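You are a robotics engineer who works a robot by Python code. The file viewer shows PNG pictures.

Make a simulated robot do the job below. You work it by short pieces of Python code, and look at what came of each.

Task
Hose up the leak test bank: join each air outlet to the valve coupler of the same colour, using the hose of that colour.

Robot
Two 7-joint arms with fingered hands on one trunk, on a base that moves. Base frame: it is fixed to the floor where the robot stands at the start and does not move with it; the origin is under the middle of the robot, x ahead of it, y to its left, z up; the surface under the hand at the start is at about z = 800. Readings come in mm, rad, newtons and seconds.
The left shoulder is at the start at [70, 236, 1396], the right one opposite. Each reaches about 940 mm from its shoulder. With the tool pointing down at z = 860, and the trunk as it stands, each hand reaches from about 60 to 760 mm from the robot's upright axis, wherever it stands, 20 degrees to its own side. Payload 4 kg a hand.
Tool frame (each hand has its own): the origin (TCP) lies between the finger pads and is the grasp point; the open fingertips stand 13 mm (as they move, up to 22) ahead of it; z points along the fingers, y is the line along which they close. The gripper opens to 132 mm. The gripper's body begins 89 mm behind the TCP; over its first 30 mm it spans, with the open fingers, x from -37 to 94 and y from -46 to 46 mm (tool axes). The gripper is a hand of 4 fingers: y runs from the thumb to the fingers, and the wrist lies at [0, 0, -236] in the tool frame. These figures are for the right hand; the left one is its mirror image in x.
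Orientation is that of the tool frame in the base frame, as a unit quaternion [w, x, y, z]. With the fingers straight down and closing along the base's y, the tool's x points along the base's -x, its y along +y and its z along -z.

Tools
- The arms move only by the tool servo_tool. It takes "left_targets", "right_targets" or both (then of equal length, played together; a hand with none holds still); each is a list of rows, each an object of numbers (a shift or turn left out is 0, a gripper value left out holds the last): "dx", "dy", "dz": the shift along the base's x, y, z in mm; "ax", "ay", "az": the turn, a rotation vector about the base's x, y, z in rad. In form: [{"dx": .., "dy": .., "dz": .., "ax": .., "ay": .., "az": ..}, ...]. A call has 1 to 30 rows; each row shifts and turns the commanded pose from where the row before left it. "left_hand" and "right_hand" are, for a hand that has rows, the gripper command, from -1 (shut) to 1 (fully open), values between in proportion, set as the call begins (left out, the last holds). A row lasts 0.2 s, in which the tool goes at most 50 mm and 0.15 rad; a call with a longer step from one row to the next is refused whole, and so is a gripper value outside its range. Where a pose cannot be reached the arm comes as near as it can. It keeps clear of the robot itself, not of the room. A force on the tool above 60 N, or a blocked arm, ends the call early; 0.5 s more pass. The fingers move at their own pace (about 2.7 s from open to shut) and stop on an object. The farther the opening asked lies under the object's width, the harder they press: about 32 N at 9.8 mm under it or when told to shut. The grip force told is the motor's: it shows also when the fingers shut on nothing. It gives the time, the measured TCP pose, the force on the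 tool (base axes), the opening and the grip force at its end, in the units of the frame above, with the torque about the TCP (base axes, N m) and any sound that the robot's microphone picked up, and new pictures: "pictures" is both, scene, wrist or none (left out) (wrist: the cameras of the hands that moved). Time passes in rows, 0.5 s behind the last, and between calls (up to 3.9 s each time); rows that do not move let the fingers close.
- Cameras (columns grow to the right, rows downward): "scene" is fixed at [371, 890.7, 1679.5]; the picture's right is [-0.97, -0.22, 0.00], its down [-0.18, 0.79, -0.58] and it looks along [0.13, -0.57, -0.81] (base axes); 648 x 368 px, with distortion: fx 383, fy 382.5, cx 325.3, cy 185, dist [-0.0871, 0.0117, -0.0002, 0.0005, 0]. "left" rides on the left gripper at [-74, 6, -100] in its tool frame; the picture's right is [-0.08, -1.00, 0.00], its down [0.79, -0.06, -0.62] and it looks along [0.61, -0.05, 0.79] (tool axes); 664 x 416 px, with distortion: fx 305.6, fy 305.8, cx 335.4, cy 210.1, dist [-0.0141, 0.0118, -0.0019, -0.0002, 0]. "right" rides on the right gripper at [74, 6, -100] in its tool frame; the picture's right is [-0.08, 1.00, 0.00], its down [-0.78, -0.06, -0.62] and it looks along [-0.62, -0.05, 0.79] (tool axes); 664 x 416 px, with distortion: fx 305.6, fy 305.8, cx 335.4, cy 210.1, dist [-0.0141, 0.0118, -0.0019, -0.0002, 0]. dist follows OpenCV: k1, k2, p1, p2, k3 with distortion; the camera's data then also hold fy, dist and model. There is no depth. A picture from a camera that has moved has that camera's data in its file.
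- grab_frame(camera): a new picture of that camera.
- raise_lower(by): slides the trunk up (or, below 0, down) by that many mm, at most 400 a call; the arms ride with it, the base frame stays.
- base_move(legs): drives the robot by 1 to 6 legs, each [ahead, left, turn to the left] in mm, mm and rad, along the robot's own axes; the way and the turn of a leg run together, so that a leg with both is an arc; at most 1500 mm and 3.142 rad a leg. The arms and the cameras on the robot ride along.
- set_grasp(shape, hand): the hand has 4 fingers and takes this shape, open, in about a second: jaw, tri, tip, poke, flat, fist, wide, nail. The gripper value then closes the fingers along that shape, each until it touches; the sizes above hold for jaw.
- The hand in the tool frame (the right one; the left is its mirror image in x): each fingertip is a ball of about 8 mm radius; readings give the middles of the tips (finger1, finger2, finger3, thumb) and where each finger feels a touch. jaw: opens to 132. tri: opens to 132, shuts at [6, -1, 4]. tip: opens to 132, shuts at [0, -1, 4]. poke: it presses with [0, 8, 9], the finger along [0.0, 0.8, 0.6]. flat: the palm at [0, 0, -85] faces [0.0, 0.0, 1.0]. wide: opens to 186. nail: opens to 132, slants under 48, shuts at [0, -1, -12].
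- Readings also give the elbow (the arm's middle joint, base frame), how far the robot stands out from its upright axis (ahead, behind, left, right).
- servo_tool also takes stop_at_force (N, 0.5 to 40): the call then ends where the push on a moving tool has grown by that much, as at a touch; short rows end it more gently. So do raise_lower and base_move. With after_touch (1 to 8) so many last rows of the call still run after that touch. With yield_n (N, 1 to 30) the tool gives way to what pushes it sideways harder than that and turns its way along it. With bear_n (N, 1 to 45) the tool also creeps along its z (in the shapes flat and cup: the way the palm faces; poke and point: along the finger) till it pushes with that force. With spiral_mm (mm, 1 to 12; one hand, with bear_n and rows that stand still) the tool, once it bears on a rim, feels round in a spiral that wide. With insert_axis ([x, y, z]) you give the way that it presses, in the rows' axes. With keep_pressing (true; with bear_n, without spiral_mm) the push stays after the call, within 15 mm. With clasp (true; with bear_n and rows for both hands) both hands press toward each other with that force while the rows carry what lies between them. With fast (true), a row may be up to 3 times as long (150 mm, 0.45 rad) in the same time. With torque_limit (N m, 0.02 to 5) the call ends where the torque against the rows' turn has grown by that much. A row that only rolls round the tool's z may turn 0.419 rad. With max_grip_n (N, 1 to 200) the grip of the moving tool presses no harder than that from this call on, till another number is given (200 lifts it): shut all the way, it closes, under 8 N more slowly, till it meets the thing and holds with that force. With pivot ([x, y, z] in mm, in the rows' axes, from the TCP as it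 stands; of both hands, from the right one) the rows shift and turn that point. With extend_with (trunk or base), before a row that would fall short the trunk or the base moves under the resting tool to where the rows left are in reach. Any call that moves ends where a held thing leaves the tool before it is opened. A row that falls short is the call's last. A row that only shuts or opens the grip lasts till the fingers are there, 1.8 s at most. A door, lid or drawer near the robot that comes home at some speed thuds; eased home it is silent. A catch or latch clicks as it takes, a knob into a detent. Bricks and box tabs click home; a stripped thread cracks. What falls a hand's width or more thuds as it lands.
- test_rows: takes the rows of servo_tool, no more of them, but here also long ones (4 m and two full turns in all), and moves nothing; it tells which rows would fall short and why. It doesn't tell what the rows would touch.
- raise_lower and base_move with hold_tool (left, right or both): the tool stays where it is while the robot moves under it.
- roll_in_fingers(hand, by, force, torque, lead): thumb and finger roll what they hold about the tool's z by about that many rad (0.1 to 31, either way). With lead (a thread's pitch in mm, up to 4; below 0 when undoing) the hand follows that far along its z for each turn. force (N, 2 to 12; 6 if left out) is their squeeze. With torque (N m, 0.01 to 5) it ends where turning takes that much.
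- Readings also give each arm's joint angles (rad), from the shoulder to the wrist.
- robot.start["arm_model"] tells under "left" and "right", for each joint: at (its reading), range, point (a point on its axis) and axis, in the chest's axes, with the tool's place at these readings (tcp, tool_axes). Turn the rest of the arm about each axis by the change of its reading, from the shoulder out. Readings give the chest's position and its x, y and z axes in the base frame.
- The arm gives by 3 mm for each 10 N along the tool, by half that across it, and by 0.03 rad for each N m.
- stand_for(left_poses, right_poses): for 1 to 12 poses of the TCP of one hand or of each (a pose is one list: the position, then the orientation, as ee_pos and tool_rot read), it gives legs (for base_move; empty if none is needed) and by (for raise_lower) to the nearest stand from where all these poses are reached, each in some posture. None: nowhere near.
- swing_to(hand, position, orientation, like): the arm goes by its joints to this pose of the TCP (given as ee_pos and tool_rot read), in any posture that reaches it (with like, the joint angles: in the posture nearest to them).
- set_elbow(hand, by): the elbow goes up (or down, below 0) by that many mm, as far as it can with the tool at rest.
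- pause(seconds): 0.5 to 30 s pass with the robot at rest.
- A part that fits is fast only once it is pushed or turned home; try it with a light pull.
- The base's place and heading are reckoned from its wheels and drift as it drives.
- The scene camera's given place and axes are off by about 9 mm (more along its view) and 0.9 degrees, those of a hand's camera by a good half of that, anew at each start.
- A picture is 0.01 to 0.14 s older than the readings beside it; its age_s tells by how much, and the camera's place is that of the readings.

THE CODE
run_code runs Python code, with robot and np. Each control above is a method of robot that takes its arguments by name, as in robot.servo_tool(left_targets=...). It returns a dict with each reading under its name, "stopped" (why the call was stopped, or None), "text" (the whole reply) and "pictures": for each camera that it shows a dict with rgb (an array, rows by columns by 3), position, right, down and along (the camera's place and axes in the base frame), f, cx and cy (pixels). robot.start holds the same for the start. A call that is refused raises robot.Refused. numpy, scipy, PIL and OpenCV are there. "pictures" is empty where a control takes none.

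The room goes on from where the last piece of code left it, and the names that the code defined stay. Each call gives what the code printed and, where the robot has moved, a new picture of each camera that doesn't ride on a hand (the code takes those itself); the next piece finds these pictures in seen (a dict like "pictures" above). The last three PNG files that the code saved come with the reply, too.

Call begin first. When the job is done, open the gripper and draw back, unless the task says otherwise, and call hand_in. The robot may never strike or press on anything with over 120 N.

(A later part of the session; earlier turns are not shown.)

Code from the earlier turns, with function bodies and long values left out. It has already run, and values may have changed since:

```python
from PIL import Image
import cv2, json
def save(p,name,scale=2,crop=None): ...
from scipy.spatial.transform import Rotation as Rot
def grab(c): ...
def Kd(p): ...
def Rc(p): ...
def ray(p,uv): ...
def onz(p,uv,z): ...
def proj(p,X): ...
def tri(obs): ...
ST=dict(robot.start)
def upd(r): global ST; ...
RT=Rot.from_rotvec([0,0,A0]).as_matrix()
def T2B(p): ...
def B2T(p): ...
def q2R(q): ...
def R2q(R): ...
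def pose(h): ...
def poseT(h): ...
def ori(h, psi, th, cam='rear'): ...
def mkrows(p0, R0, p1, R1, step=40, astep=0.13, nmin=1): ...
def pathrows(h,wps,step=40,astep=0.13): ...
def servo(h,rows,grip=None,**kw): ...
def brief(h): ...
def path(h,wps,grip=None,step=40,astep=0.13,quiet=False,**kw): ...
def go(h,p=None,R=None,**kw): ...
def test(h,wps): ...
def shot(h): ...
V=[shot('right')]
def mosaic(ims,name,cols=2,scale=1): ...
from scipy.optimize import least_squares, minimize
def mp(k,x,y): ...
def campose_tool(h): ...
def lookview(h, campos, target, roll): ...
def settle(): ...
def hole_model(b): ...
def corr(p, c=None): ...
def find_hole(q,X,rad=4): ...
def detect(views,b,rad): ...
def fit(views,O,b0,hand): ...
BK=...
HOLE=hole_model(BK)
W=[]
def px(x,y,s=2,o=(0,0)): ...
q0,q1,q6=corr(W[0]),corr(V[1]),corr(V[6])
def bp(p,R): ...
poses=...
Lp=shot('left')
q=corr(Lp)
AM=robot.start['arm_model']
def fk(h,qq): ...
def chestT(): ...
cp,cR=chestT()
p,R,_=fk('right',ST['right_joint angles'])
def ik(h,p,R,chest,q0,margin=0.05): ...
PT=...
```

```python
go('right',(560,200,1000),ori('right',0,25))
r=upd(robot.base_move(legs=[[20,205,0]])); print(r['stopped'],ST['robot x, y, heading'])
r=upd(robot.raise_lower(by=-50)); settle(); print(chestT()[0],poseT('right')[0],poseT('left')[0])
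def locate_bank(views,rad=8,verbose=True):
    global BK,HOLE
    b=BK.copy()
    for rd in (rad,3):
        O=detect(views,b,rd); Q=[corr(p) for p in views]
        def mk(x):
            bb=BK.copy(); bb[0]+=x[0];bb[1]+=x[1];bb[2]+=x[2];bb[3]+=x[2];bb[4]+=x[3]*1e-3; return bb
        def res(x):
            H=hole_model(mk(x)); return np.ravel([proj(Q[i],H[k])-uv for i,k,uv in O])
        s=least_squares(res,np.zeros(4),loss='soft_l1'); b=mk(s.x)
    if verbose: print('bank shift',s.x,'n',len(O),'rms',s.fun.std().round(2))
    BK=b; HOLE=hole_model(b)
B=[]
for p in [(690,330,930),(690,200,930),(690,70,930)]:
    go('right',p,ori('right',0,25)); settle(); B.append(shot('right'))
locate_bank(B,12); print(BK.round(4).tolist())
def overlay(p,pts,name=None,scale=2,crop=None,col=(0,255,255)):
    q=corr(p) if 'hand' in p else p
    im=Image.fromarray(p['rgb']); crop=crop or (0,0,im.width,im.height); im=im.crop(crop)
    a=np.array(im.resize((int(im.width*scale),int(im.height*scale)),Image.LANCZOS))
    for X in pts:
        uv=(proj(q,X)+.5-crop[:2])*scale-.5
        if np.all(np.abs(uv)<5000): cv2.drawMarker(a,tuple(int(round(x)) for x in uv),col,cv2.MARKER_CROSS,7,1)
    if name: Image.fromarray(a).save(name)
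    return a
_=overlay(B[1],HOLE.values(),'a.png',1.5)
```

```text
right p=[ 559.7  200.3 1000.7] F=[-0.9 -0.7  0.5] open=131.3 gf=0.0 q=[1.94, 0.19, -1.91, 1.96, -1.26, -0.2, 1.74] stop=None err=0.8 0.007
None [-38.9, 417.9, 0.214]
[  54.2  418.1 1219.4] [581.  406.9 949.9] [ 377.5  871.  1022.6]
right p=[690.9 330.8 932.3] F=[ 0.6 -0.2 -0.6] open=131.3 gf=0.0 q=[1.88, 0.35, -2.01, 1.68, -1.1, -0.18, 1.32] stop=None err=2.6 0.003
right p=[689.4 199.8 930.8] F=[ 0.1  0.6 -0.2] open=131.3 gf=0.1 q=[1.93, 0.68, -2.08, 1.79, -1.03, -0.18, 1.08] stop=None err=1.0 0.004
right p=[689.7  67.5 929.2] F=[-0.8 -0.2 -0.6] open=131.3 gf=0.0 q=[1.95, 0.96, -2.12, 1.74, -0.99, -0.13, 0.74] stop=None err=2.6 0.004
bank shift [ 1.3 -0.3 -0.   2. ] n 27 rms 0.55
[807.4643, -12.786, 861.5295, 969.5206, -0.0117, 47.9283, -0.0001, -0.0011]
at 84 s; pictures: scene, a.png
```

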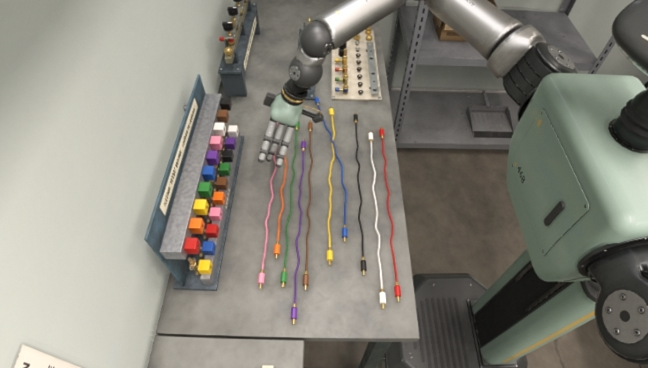

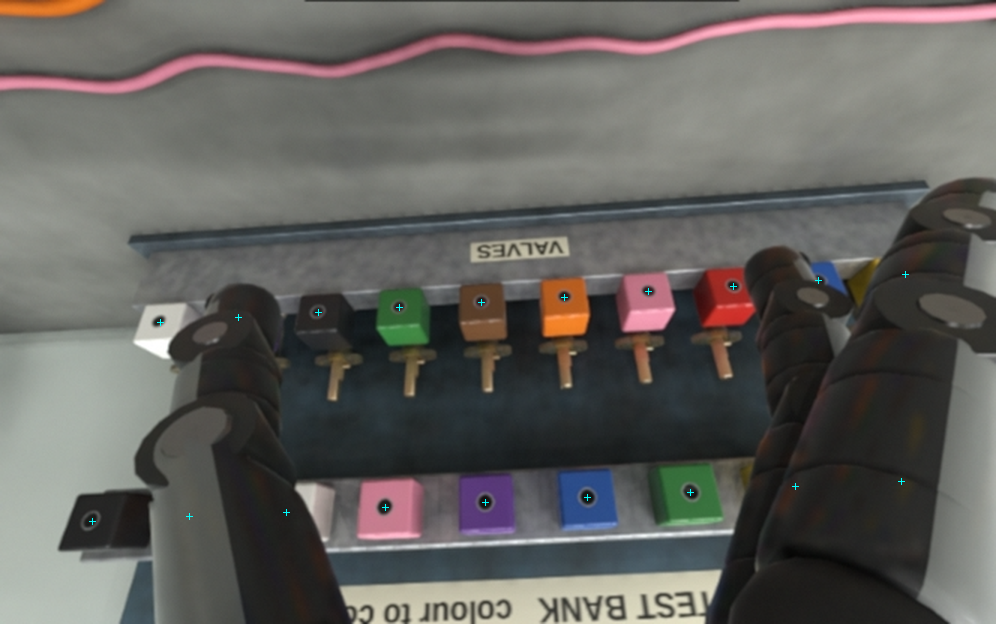

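```python
def gval(op): return op/66.0-1.0
q0=corr(W[0])
PL={}
for n,(a,b) in dict(white=((916,373),(935,286)),red=((1003,339),(1032,242)),black=((848,209),(863,77)),yellow=((634,153),(620,4)),brown=((520,318),(496,215)),purple=((510,458),(489,387)),green=((396,314),(360,210)),pink=((283,327),(231,230))).items():
    PL[n]=(onz(q0,px(*a),792),onz(q0,px(*b),792)); print(n,*PL[n])
path('right',[((620,300,930),ori('right',45,25)),((545,500,880),ori('right',90,20))],grip=gval(30))
go('right',(545,500,815))
r=go('right',(545,500,785),step=3,stop_at_force=2)
print(r['text'])
```

```text
white [402.1 508.9 792. ] [401.6 461.  792. ]
red [362.7 492.3 792. ] [362.8 443.2 792. ]
black [445.3 422.2 792. ] [444.8 373.  792. ]
yellow [532.7 392.9 792. ] [532.  343.9 792. ]
brown [594.3 461.6 792. ] [593.3 412.9 792. ]
purple [619.8 547.5 792. ] [618.9 499.1 792. ]
green [651.4 454.8 792. ] [649.3 406.3 792. ]
pink [706.9 457.1 792. ] [707.  410.3 792. ]
right p=[542.6 503.4 879.6] F=[ 0.4 -0.6  0.5] open=30.7 gf=0.0 q=[1.79, 0.19, -2.01, 1.72, -0.8, 0.17, -0.0] stop=None err=4.2 0.002
right p=[546.2 497.7 815.7] F=[1.1 0.1 1.2] open=30.9 gf=0.0 q=[1.68, 0.17, -2.08, 1.64, -0.72, 0.1, -0.08] stop=None err=2.7 0.002
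right p=[546.4 497.5 816.2] F=[-0.8  0.3  1.8] open=29.1 gf=0.0 q=[1.68, 0.17, -2.08, 1.64, -0.72, 0.1, -0.08] stop=stopped in row 2 (right hand): the force on the tool changed by as much as was asked; the commanded pose now lies on the row's line, as far along as the tool got err=31.3 0.002

time_s: 89.3
left_ee_pos: [181.6, 931.8, 1022.6]
left_tool_rot: [-0.001, -0.107, 0.994, -0.001]
left_contact_force: [0.0, -0.7, -0.8]
left_wrist_torque: [-0.02, -0.01, 0.04]
left_opening: 131.8
left_finger_force: 0.0
left_shape: jaw
left_fingertips: [[-22.3, 74.0, 4.9], [-0.4, 73.8, 4.5], [22.6, 74.0, 4.7], [-0.3, -76.2, 3.9]]
left_joint angles: [0.26, 2.162, -0.267, 2.295, -1.197, 0.443, -2.491]
left_elbow: [-99.4, 945.5, 1410.8]
right_ee_pos: [427.1, 603.1, 816.2]
right_tool_rot: [-0.109, 0.767, -0.617, -0.135]
right_contact_force: [-0.8, 0.1, 1.8]
right_wrist_torque: [-0.02, -0.06, -0.04]
right_opening: 29.1
right_finger_force: 0.0
right_shape: tip
right_fingertips: [[23.2, 103.2, -13.6], [-0.2, 23.1, 4.6], [-23.4, 100.4, -9.7], [-0.6, -24.5, 4.4]]
right_touch: [-, -, -, [6.1, -27.1, 15.0]]
right_joint angles: [1.677, 0.166, -2.082, 1.637, -0.721, 0.105, -0.077]
right_elbow: [425.7, 248.2, 1244.8]
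right joints allow a turn about the tool's z of: [3.491, -3.142]
trunk travel left (down, up): [-702.0, 238.0]
robot x, y, heading: [-38.9, 417.8, 0.212]
stands out: [562.0, 288.0, 614.0, 336.0]
chest position: [-35.7, 419.9, 1222.7]
chest axes: [[0.9769, 0.2137, -0.0027], [-0.2137, 0.9769, -0.0016], [0.0023, 0.0021, 1.0]]
stopped in row 2 (right hand): the force on the tool changed by as much as was asked; the commanded pose now lies on the row's line, as far along as the tool got
at 89 s; pictures: scene
```

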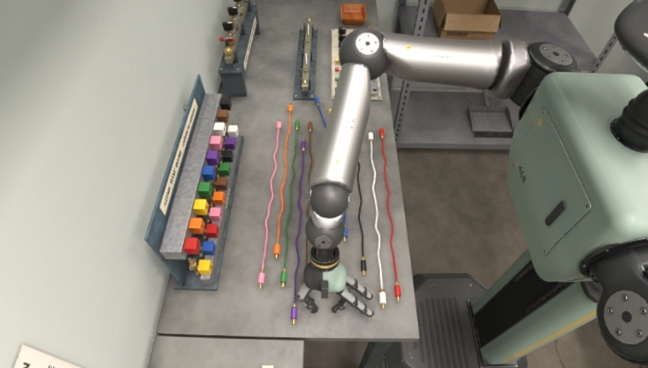

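```python
go('right',(545,497,850))
for n,(a,b) in dict(white=((916,373),(935,286)),red=((1003,339),(1032,242)),black=((848,209),(863,77)),yellow=((634,153),(620,4)),brown=((520,318),(496,215)),purple=((510,458),(489,387)),green=((396,314),(360,210)),pink=((283,327),(231,230))).items():
    PL[n]=(onz(q0,px(*a),807.5),onz(q0,px(*b),807.5)); print(n,*PL[n],np.linalg.norm(PL[n][0]-PL[n][1]).round(1))
go('right',(410,440,870),ori('right',90,0)); settle(); P1=shot('right')
go('right',(410,470,845),ori('right',90,22)); settle(); P2=shot('right')
pts=[x for n in PL for x in PL[n]]
overlay(P1,pts,'a.png',2); _=overlay(P2,pts,'b.png',2)
```

```text
right p=[544.8 496.8 849.8] F=[-0.4 -0.2 -0.1] open=29.7 gf=0.1 q=[1.74, 0.19, -2.04, 1.69, -0.77, 0.13, -0.04] stop=None err=0.3 0.003
white [409.  497.9 807.5] [408.6 452.9 807.5] 45.0
red [372.  482.3 807.5] [372.1 436.2 807.5] 46.1
black [449.6 416.4 807.5] [449.1 370.2 807.5] 46.2
yellow [531.7 389.  807.5] [531.1 342.9 807.5] 46.1
brown [589.6 453.5 807.5] [588.6 407.7 807.5] 45.8
purple [613.6 534.2 807.5] [612.7 488.8 807.5] 45.5
green [643.2 447.1 807.5] [641.2 401.5 807.5] 45.6
pink [695.4 449.3 807.5] [695.5 405.3 807.5] 44.1
right p=[410.1 440.5 869.4] F=[ 1.   0.5 -0.3] open=29.7 gf=0.1 q=[1.88, 0.05, -1.98, 2.07, -1.08, 0.08, 0.41] stop=None err=0.8 0.008
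right p=[411.4 467.8 845.1] F=[ 0.9 -0.1  0.3] open=29.7 gf=0.1 q=[1.72, 0.31, -2.04, 2.16, -0.76, -0.18, 0.16] stop=None err=2.6 0.003
at 94 s; pictures: scene, a.png, b.png
```

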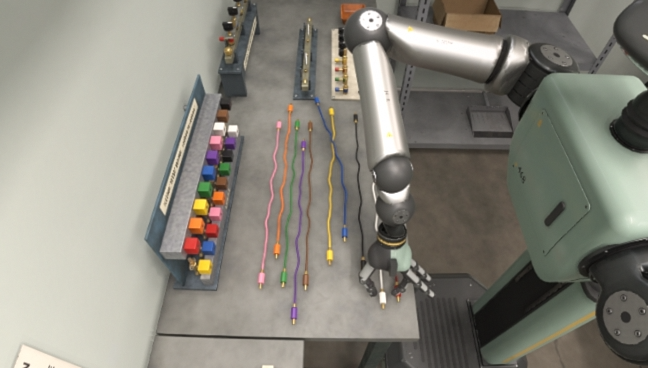

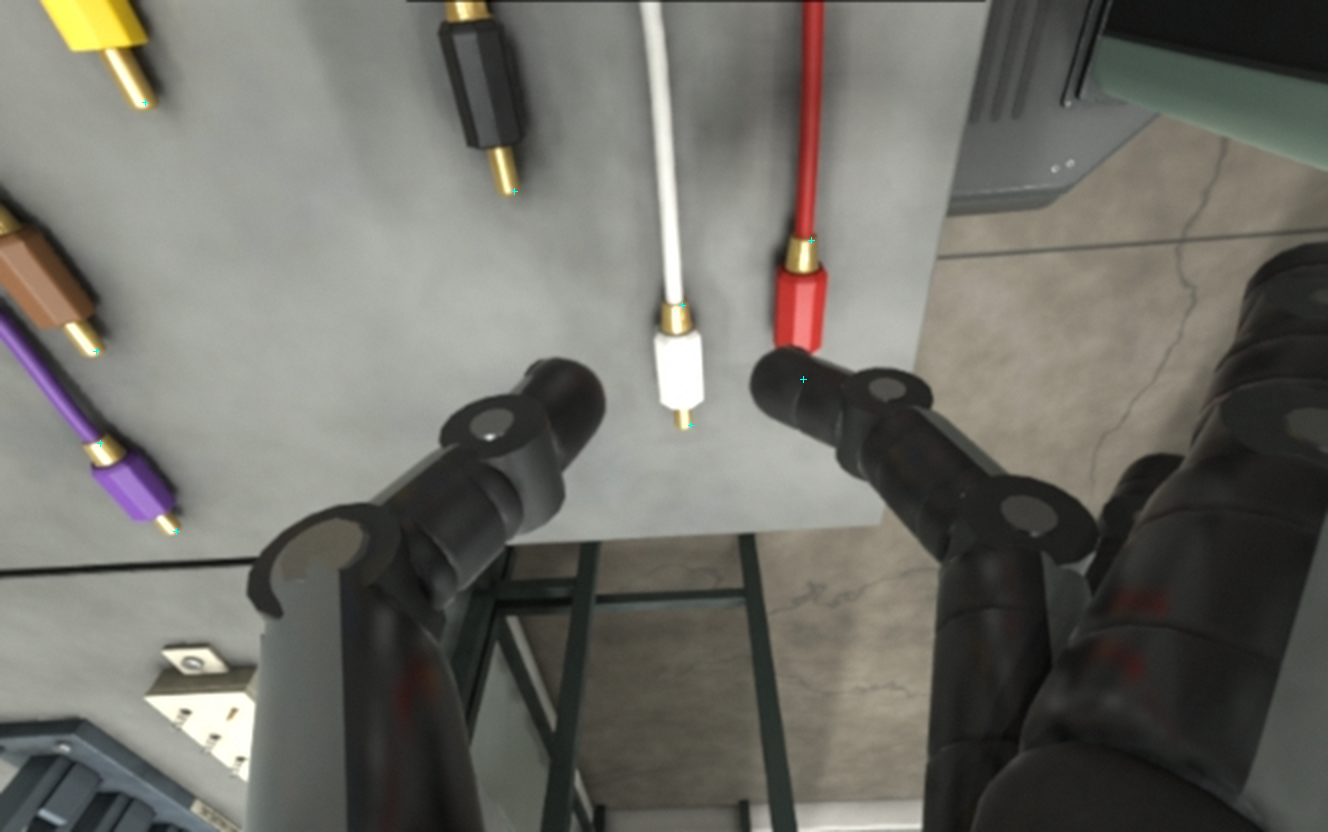

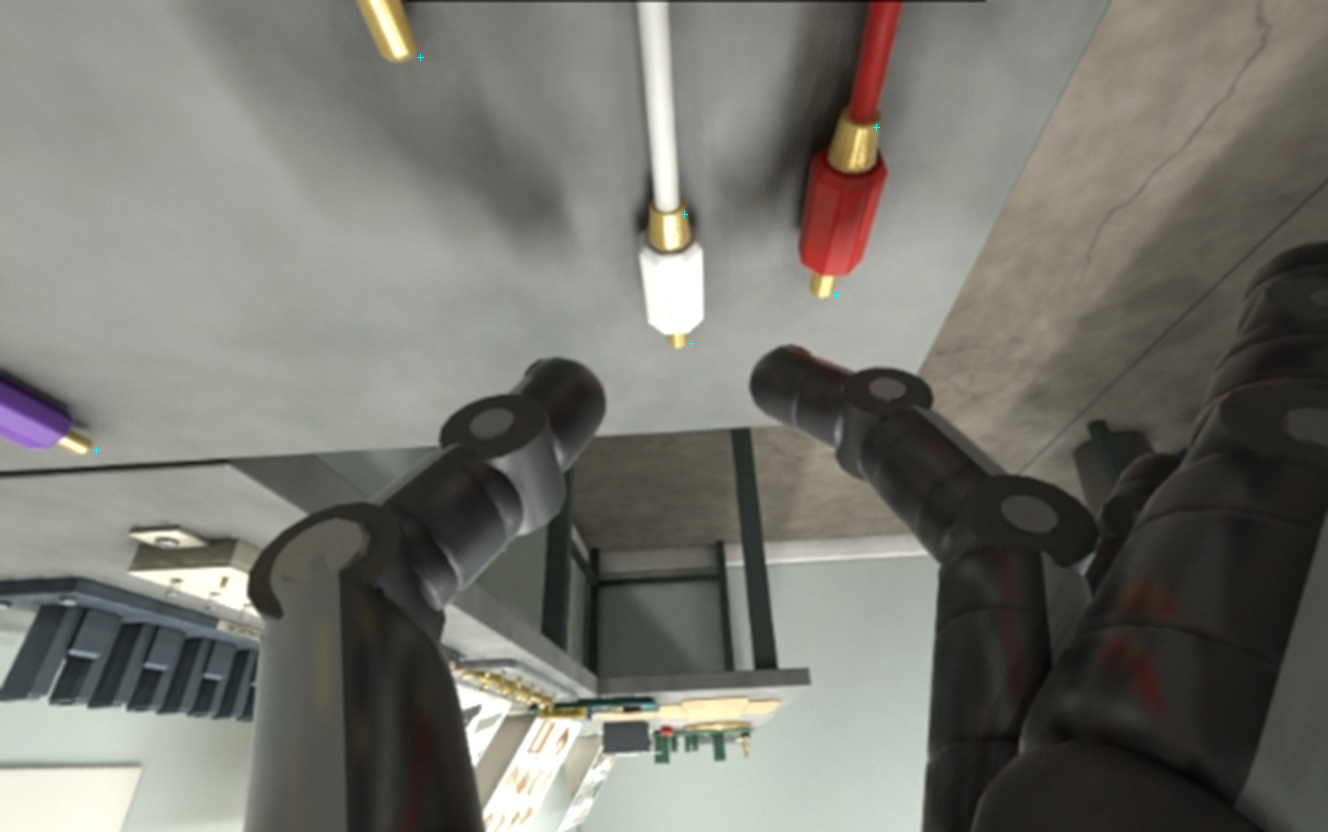

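```python
from scipy.ndimage import gaussian_filter
DIM=dict(rt=2.3,lt=13.0,rb=7.0,lb=22.0,lc=24.5,rc=5.0,rf0=4.2,rf1=3.2,lf=33.0)
def axis_of(yaw,pit): 
    return np.array([np.cos(yaw)*np.cos(pit),np.sin(yaw)*np.cos(pit),np.sin(pit)])
def plug_parts(c,a,D=None,up=np.array([0,0,1.])):
    # c = centre of the body's front face, a = unit axis toward the nipple
    D=D or DIM
    e1=np.cross(up,a);e1/=np.linalg.norm(e1);e2=np.cross(a,e1)
    def ring(s,r,n=16,ph=0):
        t=np.arange(n)*2*np.pi/n+ph; return c+a*s+r*(np.outer(np.cos(t),e1)+np.outer(np.sin(t),e2))
    k=1/np.cos(np.pi/8)
    tip=np.vstack([ring(0,D['rt']),ring(D['lt']-1,D['rt']),ring(D['lt'],D['rt']-0.8)])
    body=np.vstack([ring(0,D['rb']*k,8,np.pi/8),ring(-D['lb'],D['rb']*k,8,np.pi/8),ring(-D['lc'],D['rc']*k,8,np.pi/8)])
    fer=np.vstack([ring(-D['lc'],D['rf0']),ring(-D['lf'],D['rf1'])])
    hose=np.vstack([ring(-D['lf'],2.2),ring(-D['lf']-8,2.2)])
    return [tip,body,fer,hose]
def fproj(q,X):
    Xc=(X-q['position'])@Rc(q); x=Xc[:,0]/Xc[:,2];y=Xc[:,1]/Xc[:,2]; k1,k2,p1,p2,k3=q['dist']; r2=x*x+y*y; f=1+k1*r2+k2*r2*r2
    return np.c_[q['f']*(x*f+2*p1*x*y+p2*(r2+2*x*x))+q['cx'],q['fy']*(y*f+p1*(r2+2*y*y)+2*p2*x*y)+q['cy']]
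def plug_edges(q,c,a,D=None,ds=0.7):
    parts=plug_parts(c,a,D); hulls=[]
    for P in parts:
        uv=fproj(q,P); idx=cv2.convexHull(uv.astype(np.float32),returnPoints=False)[:,0]; hulls.append(uv[idx])
    s=(q['position']-c)@a; DD=D or DIM
    order=[3,2,1,0] if s<-DD['lf'] else ([0,1,2,3] if s>0 else [1,2,0,3])
    out=[]
    for n,i in enumerate(order):
        if i==3: continue
        h=hulls[i]; e=np.roll(h,-1,0)-h; L=np.linalg.norm(e,axis=1); cum=np.r_[0,np.cumsum(L)]
        N=[40,90,50][i]; t=(np.arange(N)+.5)/N*cum[-1]; k=np.clip(np.searchsorted(cum,t)-1,0,len(L)-1)
        p=h[k]+e[k]*((t-cum[k])/L[k])[:,None]; nr=np.c_[e[k,1],-e[k,0]]/L[k][:,None]; w=np.ones(N)
        for j in order[:n]:
            g=hulls[j]; ee=np.roll(g,-1,0)-g; nn=np.c_[ee[:,1],-ee[:,0]]/(np.linalg.norm(ee,axis=1)[:,None]+1e-9)
            d=((p[:,None]-g[None])*nn[None]).sum(2).max(1); w*=np.clip(d+0.5,0,1)
        out.append((p,nr,w))
    return out
def prep(p,sig):
    lab=cv2.cvtColor(p['rgb'],cv2.COLOR_RGB2LAB).astype(float); lab[...,0]*=0.6; lab[...,1:]*=1.5
    gx=np.stack([gaussian_filter(lab[...,k],sig,order=(0,1)) for k in range(3)],2); gy=np.stack([gaussian_filter(lab[...,k],sig,order=(1,0)) for k in range(3)],2)
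    return np.dstack([gx,gy])*sig
def samp(G,p):
    x=np.clip(p[:,0],0,G.shape[1]-1.001);y=np.clip(p[:,1],0,G.shape[0]-1.001); i=x.astype(int);j=y.astype(int);a=(x-i)[:,None];b=(y-j)[:,None]
    return (G[j,i]*(1-a)+G[j,i+1]*a)*(1-b)+(G[j+1,i]*(1-a)+G[j+1,i+1]*a)*b
def escore(q,G,c,a,D=None):
    S=0;Wt=0
    for p,nr,w in plug_edges(q,c,a,D):
        g=samp(G,p); v=np.linalg.norm(g[:,:3]*nr[:,:1]+g[:,3:]*nr[:,1:],axis=1); t=np.linalg.norm(g[:,:3]*nr[:,1:]-g[:,3:]*nr[:,:1],axis=1)
        S+=(w*np.sqrt(np.maximum(v-0.5*t,0)+0.5)).sum();Wt+=w.sum()
    return S/Wt
def nm(f,x0,st,it=400):
    x0=np.array(x0,float); return minimize(f,x0,method='Nelder-Mead',options=dict(initial_simplex=np.vstack([x0,x0+np.diag(st)]),xatol=0.02,fatol=1e-3,maxfev=it))
def draw_plug(p,plugs,scale=6,half=(55,50),pts=(),rot=False):
    q=corr(p); m=fproj(q,np.array([plugs[0][0]-8*plugs[0][1]]))[0]
    crop=(int(m[0]-half[0]),int(m[1]-half[1]),int(m[0]+half[0]),int(m[1]+half[1]))
    im=overlay(p,pts,None,scale,crop,(255,0,0))
    for c,a in plugs:
        for pp,nr,w in plug_edges(q,c,a):
            for x,ww in zip(pp,w):
                if ww>0.5: cv2.circle(im,tuple(int(round(v)) for v in (x+.5-crop[:2])*scale-.5),1,(0,255,255),-1)
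    return im[::-1,::-1].copy() if rot else im
Qs=[corr(P1),corr(P2)]
def unpack(x):
    D=dict(DIM); 
    for k,v in zip(DIM,x[:9]): D[k]=v
    return D,[(np.array([x[10+3*i],x[11+3*i],x[9]]),axis_of(np.radians(x[12+3*i]),0)) for i in range(3)]
x=np.r_[list(DIM.values()),807,411,485,90,374,469,90,451.5,404,90]
for sig in (2,1,0.8):
    Gs=[prep(P1,sig),prep(P2,sig)]
    def f(x):
        D,pl=unpack(x); return -(escore(Qs[0],Gs[0],*pl[0],D)+escore(Qs[1],Gs[1],*pl[0],D)+escore(Qs[1],Gs[1],*pl[1],D)+escore(Qs[0],Gs[0],*pl[2],D))
    if sig==2: x[9:]=nm(lambda y:f(np.r_[x[:9],y]),x[9:],[1]+[1,1,2]*3,600).x
    else: x=nm(f,x,[.3,.8,.3,.8,.8,.5,.3,.3,.8,.5]+[.5,.5,1]*3,2000).x
    print(x,f(x))
DIM,pl=unpack(x); print(DIM)
mosaic([draw_plug(P1,[pl[0]]),draw_plug(P2,[pl[0]]),draw_plug(P2,[pl[1]]),draw_plug(P1,[pl[2]])],'a.png',2,1)
```

```text
[  2.3  13.    7.   22.   24.5   5.    4.2   3.2  33.  806.3 411.8 486.6  89.8 375.6 468.2  89.1 451.1 403.9  88.1] -15.292650204016153
[  2.1  13.4   7.   22.4  25.3   4.    4.7   3.6  31.  806.3 411.9 486.5  89.4 375.6 468.5  89.  450.8 404.3  89.7] -13.30214975534114
[  2.1  13.4   7.   22.4  25.2   3.9   4.7   3.8  30.8 806.1 411.9 486.6  89.5 375.6 468.6  89.1 450.7 404.3  90.1] -12.433029492236148
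{'rt': np.float64(2.074536755801055), 'lt': np.float64(13.385074858899713), 'rb': np.float64(7.035844520119338), 'lb': np.float64(22.352648670579043), 'lc': np.float64(25.222510808211595), 'rc': np.float64(3.9340139981221545), 'rf0': np.float64(4.664903782072263), 'rf1': np.float64(3.7831077141524387), 'lf': np.float64(30.78842928534648)}
at 94 s; pictures: a.png
```

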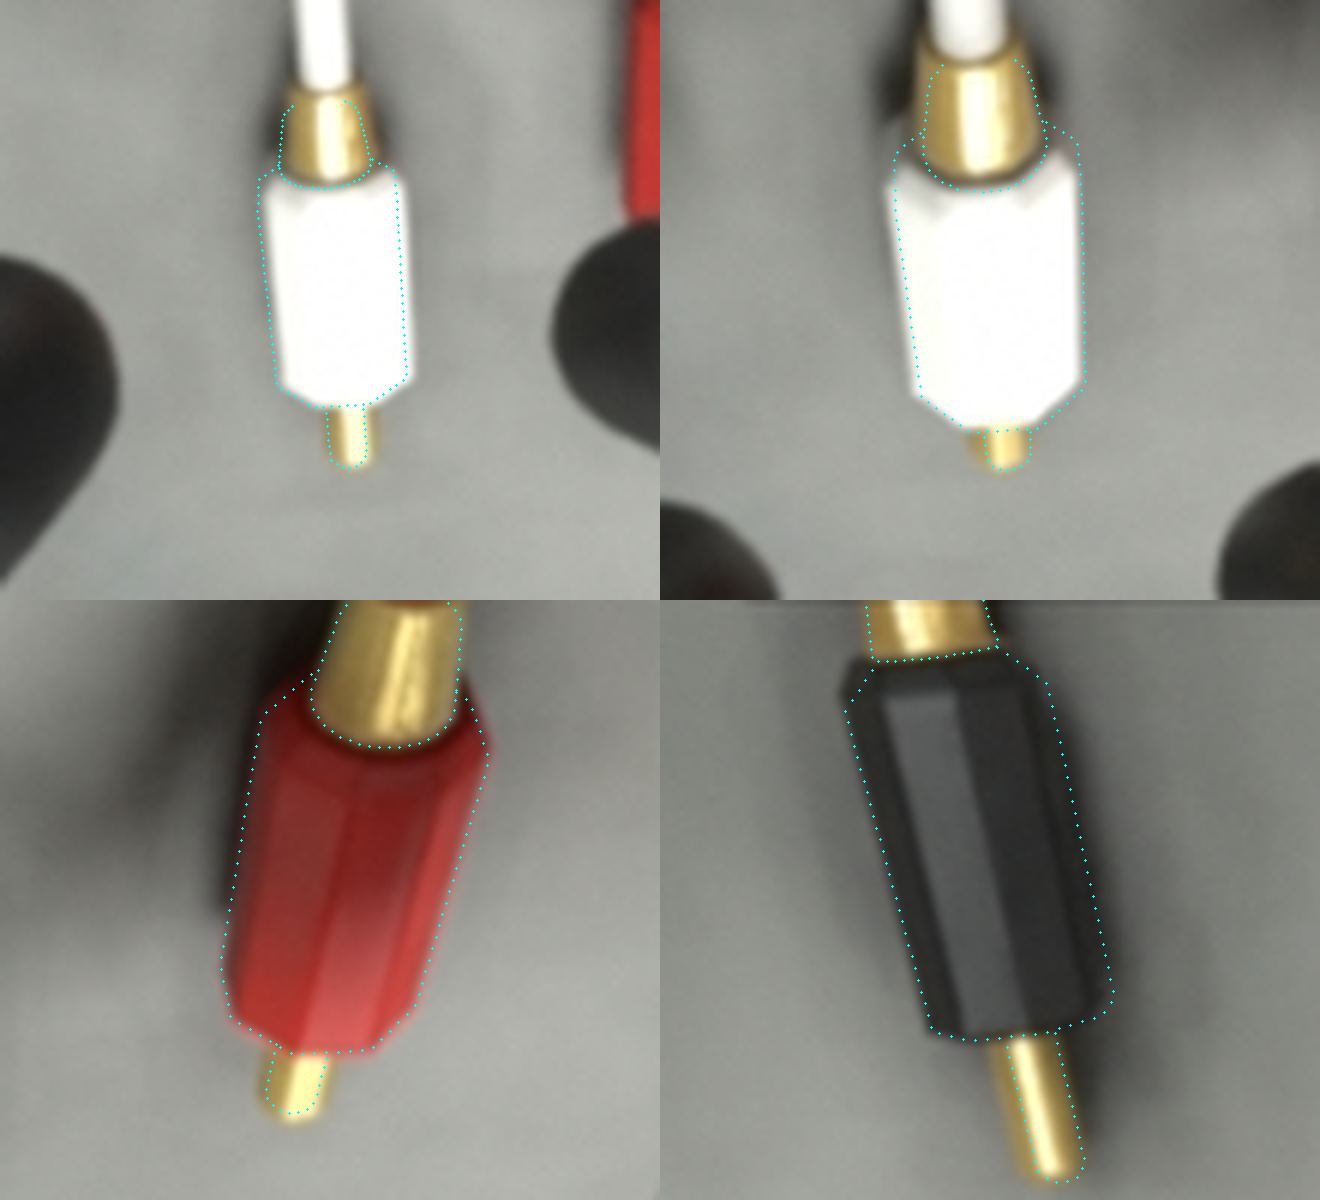

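```python
DIM=dict(rt=2.7,lt=13.5,rb=7.0,lb=22.3,lc=25.0,rc=4.8,rf0=4.7,rf1=3.4,lf=33.0)
PINCH=np.array([0,-1,4.5])
def fine(h,p,R,tol=0.8,n=3,**kw):
    for i in range(n):
        go(h,p,R,quiet=True,**kw)
        if ST['stopped']: break
        pp,RR=poseT(h)
        if np.linalg.norm(pp-p)<tol: break
c,a=pl[0]; R=ori('right',89.5,22); tgt=c-14*a; tgt[2]=807
p=tgt-R@PINCH; print(p)
fine('right',p+[0,0,18],R,grip=gval(24)); servo('right',[{}]*3)
r=go('right',p+[0,0,0],R,step=2,stop_at_force=2.0)
print(ST['right_fingertips'],ST.get('right_touch'))
G1=shot('right'); overlay(G1,[c,c-14*a],'a.png',4,(200,100,470,300));
```

```text
[410.8 470.9 811.2]
right p=[411.1 470.7 816.3] F=[-0.6 -0.2 -0.1] open=23.4 gf=0.0 q=[1.66, 0.3, -2.07, 2.11, -0.73, -0.23, 0.11] stop=stopped in row 8 (right hand): the force on the tool changed by as much as was asked; the commanded pose now lies on the row's line, as far along as the tool got err=5.1 0.002

[[23.4, 103.0, -12.0], [0.1, 20.3, 5.8], [-22.9, 101.4, -10.9], [-0.3, -20.7, 4.1]] [None, None, None, [6.1, -27.1, 15.0]]
at 98 s; pictures: scene, a.png
```

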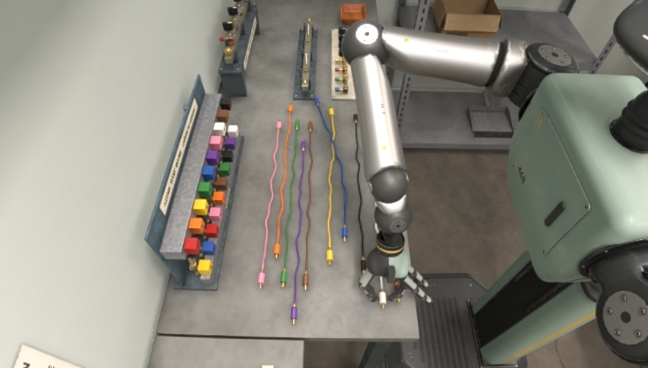

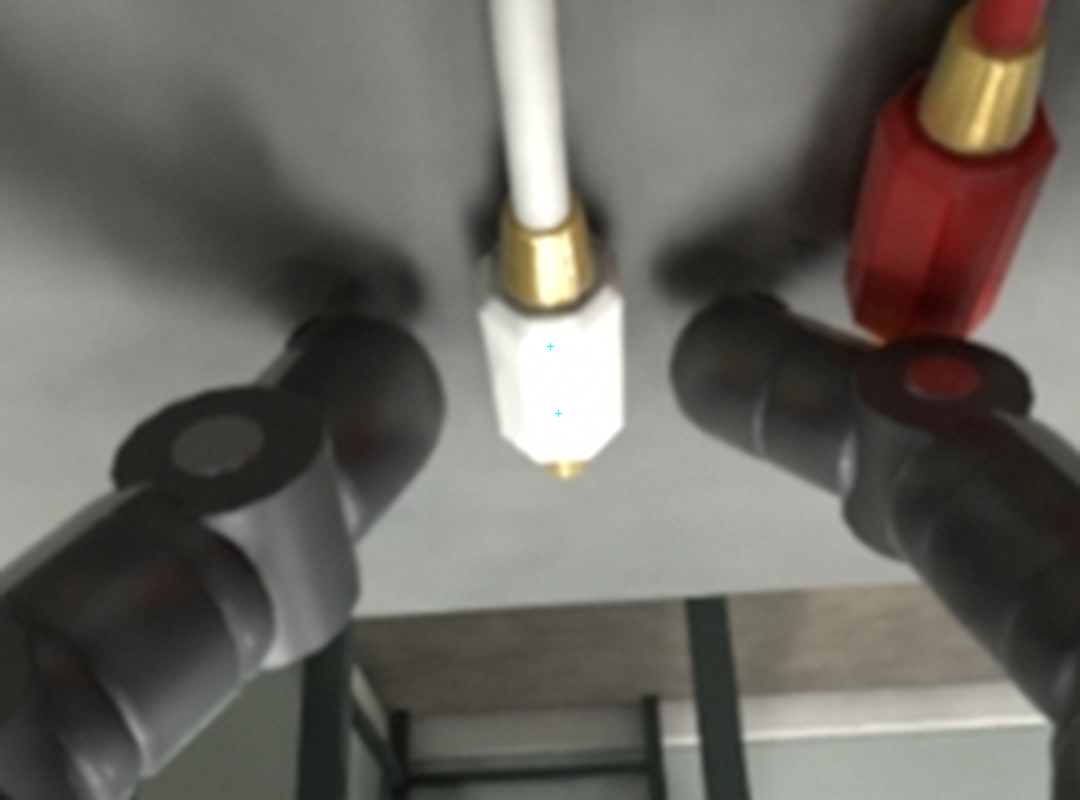

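```python
def upd(r):
    global ST
    if 'time_s' in r:
        for k in [k for k in ST if k.endswith('_touch')]: del ST[k]
        ST={k:v for k,v in r.items() if k!='pictures'}
    return r
def rel(h,d,n=1,grip=None,still=0,**kw):
    d=T2B(d)/n
    return servo(h,[dict(dx=d[0],dy=d[1],dz=d[2])]*n+[{}]*still,grip,**kw)
def tips(h): return f"tips {ST[h+'_fingertips'][1]} {ST[h+'_fingertips'][3]} touch {ST.get(h+'_touch')}"
r=rel('right',(0,0,-1.5),1,still=3); print(brief('right'),tips('right'))
r=servo('right',[{}]*6,-1,max_grip_n=20); print(brief('right'),tips('right'))
G2=shot('right')
r=rel('right',(0,0,20),4,still=2); print(brief('right'),tips('right'))
G3=shot('right')
mosaic([overlay(G2,[],None,4,(250,110,420,280)),overlay(G3,[],None,4,(250,110,420,280))],'a.png')
print(r['text'])
```

```text
right p=[411.3 470.8 816. ] F=[ 0.3 -0.1  3.2] open=24.1 gf=0.1 q=[1.65, 0.3, -2.07, 2.11, -0.73, -0.23, 0.11] stop=None tips [0.1, 20.3, 5.8] [0.2, -21.5, 2.9] touch [None, [4.0, 35.5, 0.8], None, [6.1, -24.1, 14.3]]
right p=[411.  471.1 816.2] F=[-0.4  0.4  5.2] open=10.4 gf=20.1 q=[1.65, 0.3, -2.07, 2.11, -0.73, -0.23, 0.11] stop=None tips [-0.9, 6.8, 2.9] [0.4, -12.0, 1.3] touch [[24.9, 79.3, 6.8], [0.9, 1.7, 3.1], None, [1.5, -8.8, 2.9]]
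right p=[411.7 471.5 834.1] F=[-0.3 -1.1 -0.8] open=7.8 gf=9.4 q=[1.69, 0.31, -2.04, 2.14, -0.76, -0.2, 0.15] stop=None tips [0.4, 7.6, 3.7] [0.0, -12.2, 1.5] touch [None, [1.4, 2.4, 5.2], None, [1.1, -7.8, 3.9]]
time_s: 102.9
left_ee_pos: [181.1, 932.0, 1023.1]
left_tool_rot: [-0.001, -0.107, 0.994, -0.001]
left_contact_force: [0.4, 0.4, 0.9]
left_mean force: [-0.54, -0.26, 0.27]
left_wrist_torque: [-0.02, 0.01, 0.02]
left_opening: 131.8
left_finger_force: 0.1
left_shape: jaw
left_fingertips: [[-22.3, 74.0, 4.9], [-0.4, 73.8, 4.5], [22.6, 74.0, 4.7], [-0.3, -76.2, 3.9]]
left_joint angles: [0.262, 2.166, -0.264, 2.293, -1.199, 0.45, -2.492]
left_elbow: [-100.1, 944.8, 1408.9]
right_ee_pos: [301.1, 548.8, 834.1]
right_tool_rot: [-0.12, 0.762, -0.619, -0.149]
right_contact_force: [-0.1, -1.1, -0.8]
right_mean force: [0.38, -0.43, -0.13]
right_wrist_torque: [0.02, 0.01, -0.05]
right_opening: 7.8
right_finger_force: 9.4
right_shape: tip
right_fingertips: [[23.1, 77.9, 4.3], [0.4, 7.6, 3.7], [-23.3, 78.0, 4.3], [0.0, -12.2, 1.5]]
right_touch: [-, [1.4, 2.4, 5.2], -, [1.1, -7.8, 3.9]]
right_joint angles: [1.689, 0.309, -2.04, 2.142, -0.757, -0.201, 0.148]
right_elbow: [425.8, 199.2, 1247.5]
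right joints allow a turn about the tool's z of: [2.967, -3.316]
trunk travel left (down, up): [-699.0, 241.0]
robot x, y, heading: [-38.9, 417.8, 0.212]
stands out: [474.0, 288.0, 613.0, 388.0]
chest position: [-35.3, 419.2, 1219.1]
chest axes: [[0.9769, 0.2137, -0.0025], [-0.2137, 0.9769, -0.0014], [0.0022, 0.0019, 1.0]]
at 103 s; pictures: scene, a.png
```

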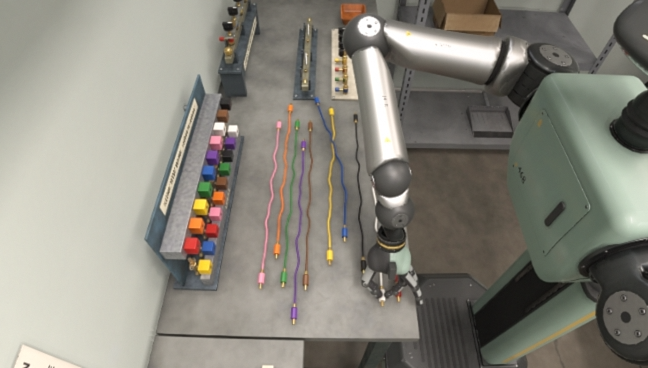

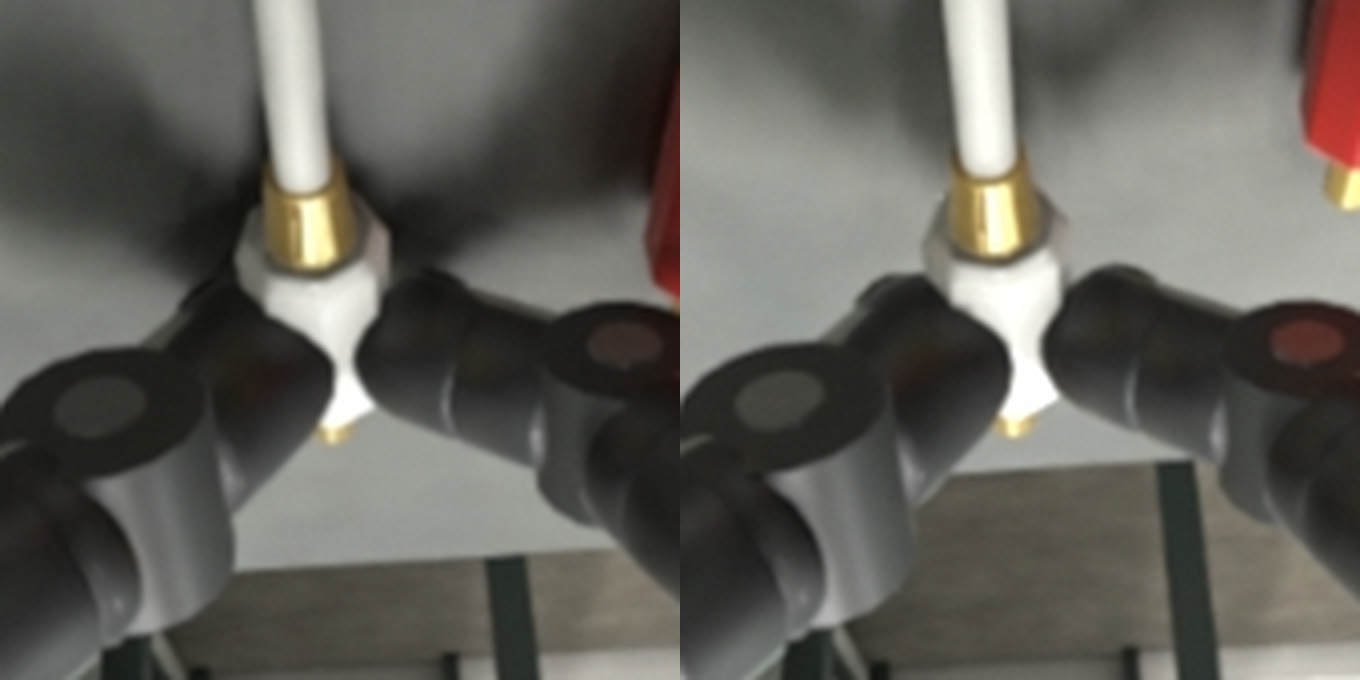

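```python
def toolT(p): return B2T(p['tcp']),RT.T@p['Rt']
def fit_plug(p,c0,a0,free='xyzYP',sigs=(2,1),starts=None,zprior=None):
    q=corr(p); yaw0=np.arctan2(a0[1],a0[0]);pit0=np.arcsin(a0[2])
    m=np.array([k in free for k in 'xyzYP'])
    def un(y):
        x=np.zeros(5);x[m]=y; a=axis_of(yaw0+np.radians(x[3]),pit0+np.radians(x[4])); return c0-12*a0+x[:3]+12*a,a
    Gs=[prep(p,s) for s in sigs]; best=None
    for s0 in (starts if starts is not None else [np.zeros(5)]):
        y=np.array(s0,float)[m]
        for G in Gs:
            r=nm(lambda y:-escore(q,G,*un(y))+(0 if zprior is None else ((un(y)[0][2]-zprior[0])/zprior[1])**2*0.05),y,np.array([1.2,1.2,1.2,3,3])[m],300); y=r.x
        if best is None or r.fun<best[0]: best=(r.fun,y)
    return (*un(best[1]),-best[0])
def intool(p,c,a):
    t,R=toolT(p); return R.T@(c-t),R.T@a
def fromtool(t,R,ct,at): return t+R@ct,R@at
def angs(a): return np.degrees([np.arctan2(a[1],a[0]),np.arcsin(a[2])])
c1,a1,s=fit_plug(G1,c,a); print(c1,angs(a1),s,intool(G1,c1-14*a1,a1)[0])
ct,at=intool(G1,c1,a1); ims=[draw_plug(G1,[(c1,a1)])]
for G in (G2,G3):
    c2,a2,s=fit_plug(G,*fromtool(*toolT(G),ct,at),starts=[[0,0,0,0,0],[0,0,2,0,0],[0,0,0,0,6]]); print(c2,angs(a2),s,intool(G,c2-14*a2,a2)[0]); ims.append(draw_plug(G,[(c2,a2)]))
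mosaic(ims,'a.png',3,0.8)
upd(robot.pause(seconds=2)); print(brief('right'),tips('right'))
```

```text
[411.6 486.  805.9] [89.1 -1.1] 3.3526892822201058 [ 2.7 -0.2  9.9]
[418.  490.4 802.4] [81.8  1.2] 2.562265822666379 [ 0.2 -4.9 15.1]
[414.9 487.9 822. ] [88.7  4.7] 2.3117668516296153 [ 2.7 -2.8 13.2]
right p=[411.6 471.6 833.9] F=[ 0.1  0.5 -0.1] open=7.8 gf=9.3 q=[1.69, 0.31, -2.04, 2.14, -0.76, -0.2, 0.15] stop=None tips [0.4, 7.6, 3.7] [0.0, -12.2, 1.5] touch [None, [1.0, 1.9, 5.0], None, [1.4, -8.6, 4.0]]
at 105 s; pictures: scene, a.png
```

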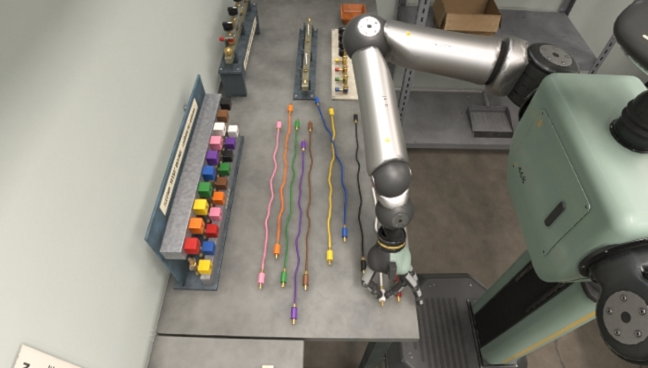

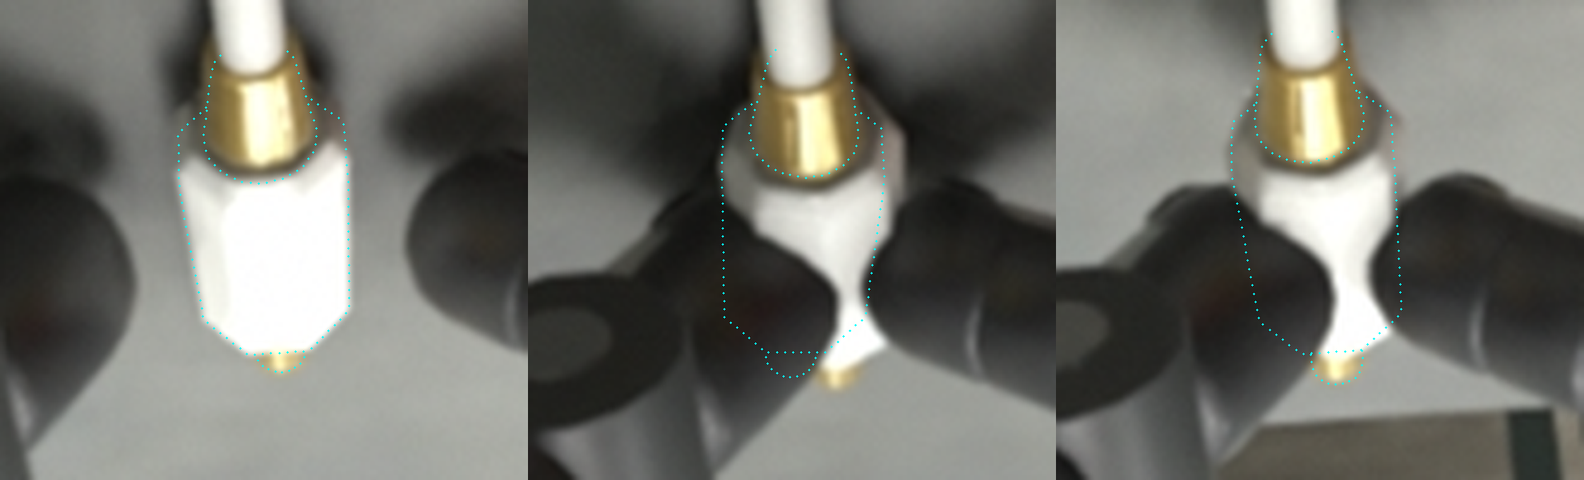

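```python
for sh in ['nail','tip']:
    upd(robot.set_grasp(shape=sh,hand='left'))
    for g in [gval(24),gval(12),gval(6),gval(2),-1,gval(20)]:
        servo('left',[{}]*(9 if g==gval(24) else 3),g); print(sh,round(g,2),ST['left_opening'],ST['left_finger_force'],ST['left_fingertips'])
print(brief('right'),ST['right_fingertips'])
```

```text
nail -0.64 23.4 0.0 [[-23.0, 102.3, -12.2], [0.2, 20.0, -11.4], [23.6, 102.4, -12.3], [0.6, -20.3, -12.1]]
nail -0.82 11.3 0.1 [[-23.0, 102.3, -12.2], [0.2, 13.8, -10.3], [23.6, 102.4, -12.3], [-0.2, -16.3, -13.0]]
nail -0.91 5.0 0.1 [[-23.0, 102.3, -12.2], [0.3, 9.5, -11.2], [23.6, 102.4, -12.3], [-0.4, -13.1, -12.3]]
nail -0.97 0.0 31.6 [[-22.7, 91.6, -2.4], [0.0, 4.1, -11.9], [23.1, 92.2, -3.4], [-0.3, -6.2, -14.0]]
nail -1 0.0 31.9 [[-21.9, 78.3, 3.3], [0.0, 4.1, -11.9], [23.0, 78.1, 4.3], [-0.3, -6.2, -14.0]]
nail -0.7 19.7 0.0 [[-23.2, 103.2, -12.7], [-0.4, 18.8, -11.3], [23.4, 102.8, -13.1], [-0.7, -20.1, -11.9]]
tip -0.64 24.2 0.0 [[-23.2, 103.2, -12.7], [0.8, 19.2, 5.2], [23.4, 102.8, -13.1], [-0.3, -22.6, 2.7]]
tip -0.82 11.4 0.1 [[-23.0, 101.0, -11.2], [0.6, 14.0, 6.2], [22.7, 100.6, -10.7], [0.0, -15.0, 3.9]]
tip -0.91 7.6 0.0 [[-22.7, 99.8, -10.1], [0.2, 11.1, 5.5], [23.2, 100.1, -10.6], [0.1, -13.3, 4.4]]
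tip -0.97 0.0 31.7 [[-22.6, 94.8, -4.8], [-0.1, 5.6, 4.3], [23.1, 93.6, -4.8], [0.3, -4.3, 1.5]]
tip -1 0.0 31.8 [[-22.9, 77.8, 4.0], [-0.1, 5.6, 4.3], [23.3, 78.3, 4.1], [0.3, -4.3, 1.5]]
tip -0.7 20.8 0.1 [[-23.5, 98.5, -9.1], [-0.1, 17.7, 5.3], [23.7, 98.9, -9.0], [0.3, -19.2, 3.5]]
right p=[411.6 471.6 833.9] F=[-0.8  0.2  0.3] open=0.1 gf=20.1 q=[1.69, 0.31, -2.04, 2.14, -0.76, -0.2, 0.15] stop=None [[23.7, 85.4, 1.3], [0.5, 4.3, 5.0], [-22.9, 76.8, 3.4], [0.2, -7.0, 1.7]]
at 134 s; pictures: scene
```

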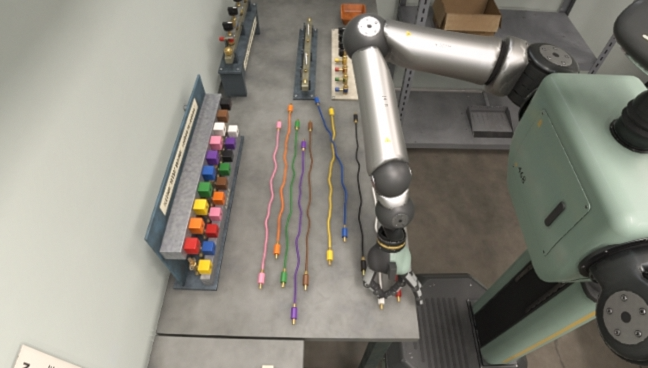

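```python
G4=shot('right')
go('right',(450,420,900),ori('right',90,10),grip=gval(24))
upd(robot.set_grasp(shape='nail',hand='right'))
def ori2(h,psi,th,roll=0,cam='rear'):
    # roll>0 raises the finger side
    R=ori(h,psi,th,cam); f=np.array([np.cos(np.radians(psi)),np.sin(np.radians(psi)),0]); s=np.sign(np.cross(f,R[:,1])[2])
    return Rot.from_rotvec(f*np.radians(roll)*s).as_matrix()@R
go('right',(533,345,860),ori2('right',90,10,0),grip=gval(26)); servo('right',[{}]*6); P=shot('right')
c,a,s=fit_plug(P,np.array([533.5,376.5,806.5]),axis_of(np.radians(90),0),'xyY',(2.5,1)); print(c,angs(a),s,brief('right'),ST['right_fingertips'])
mosaic([G4,P],'a.png',2,1.1); Image.fromarray(draw_plug(P,[(c,a)],4)).save('b.png')
```

```text
right p=[449.3 419.8 900.3] F=[1.1 0.9 0.4] open=22.9 gf=0.1 q=[1.9, 0.31, -1.97, 2.11, -0.98, 0.09, 0.21] stop=None err=0.8 0.002
right p=[535.7 343.3 860.6] F=[-1.4  0.   0.6] open=80.1 gf=0.1 q=[1.86, 0.46, -2.12, 1.91, -0.92, 0.14, -0.14] stop=None err=3.3 0.003
[534.7 376.  806.5] [89.7  0. ] 4.13040269752398 right p=[535.6 343.7 860.1] F=[-0.9  0.1  0.3] open=24.6 gf=0.1 q=[1.86, 0.46, -2.12, 1.91, -0.92, 0.14, -0.14] stop=None [[22.4, 102.1, -9.8], [0.0, 20.3, -10.0], [-23.9, 102.8, -12.1], [0.0, -22.7, -12.6]]
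at 140 s; pictures: scene, a.png, b.png
```

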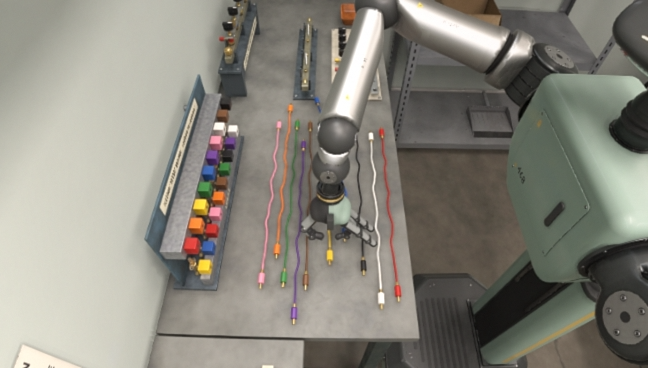

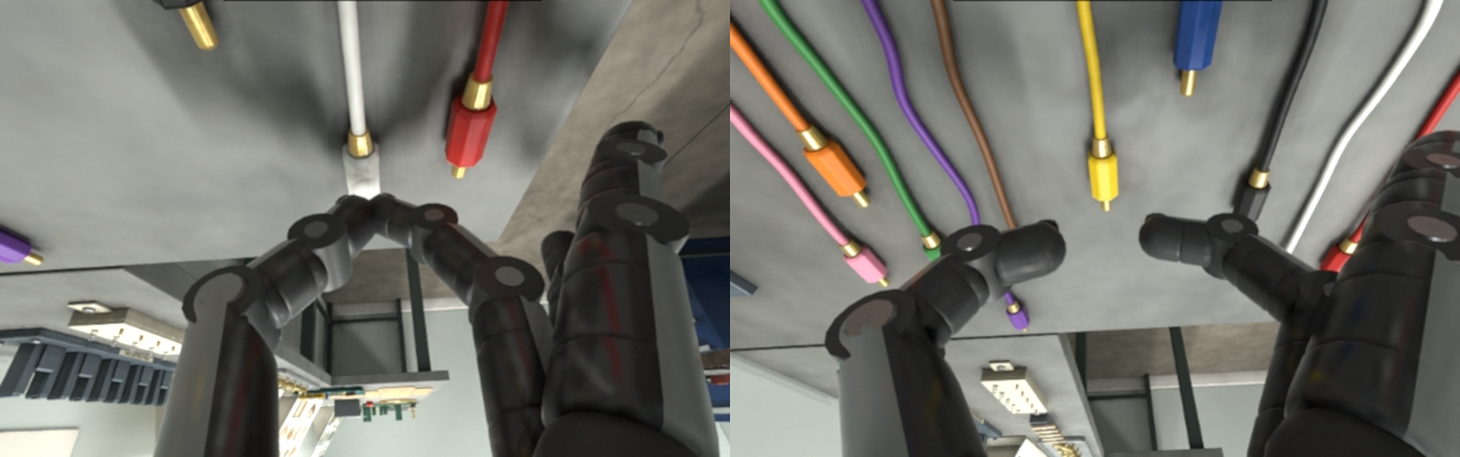

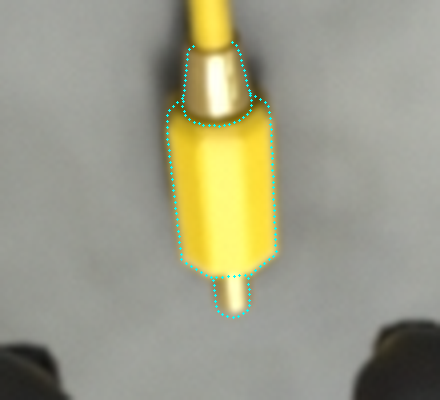

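```python
go('right',(680,420,900),ori2('right',0,22,0))
servo('left',[{}]*2,1)
p,R=lookview('left',(640,780,1000),(640,420,980),0); print(p,test('left',[(p,R)]))
```

```text
right p=[677.4 421.  900.3] F=[-0.6  0.1  0.7] open=25.7 gf=0.0 q=[1.75, 0.13, -1.9, 1.48, -1.2, -0.17, 1.35] stop=None err=2.8 0.004
[640.  655.9 989.6] every row is in reach
left fingertips at the last pose, as now bent (base frame): [[384.0, 782.0, 974.0], [413.0, 760.0, 982.0], [387.0, 751.0, 1008.0], [559.0, 785.0, 992.0]]
at 145 s; pictures: scene
```

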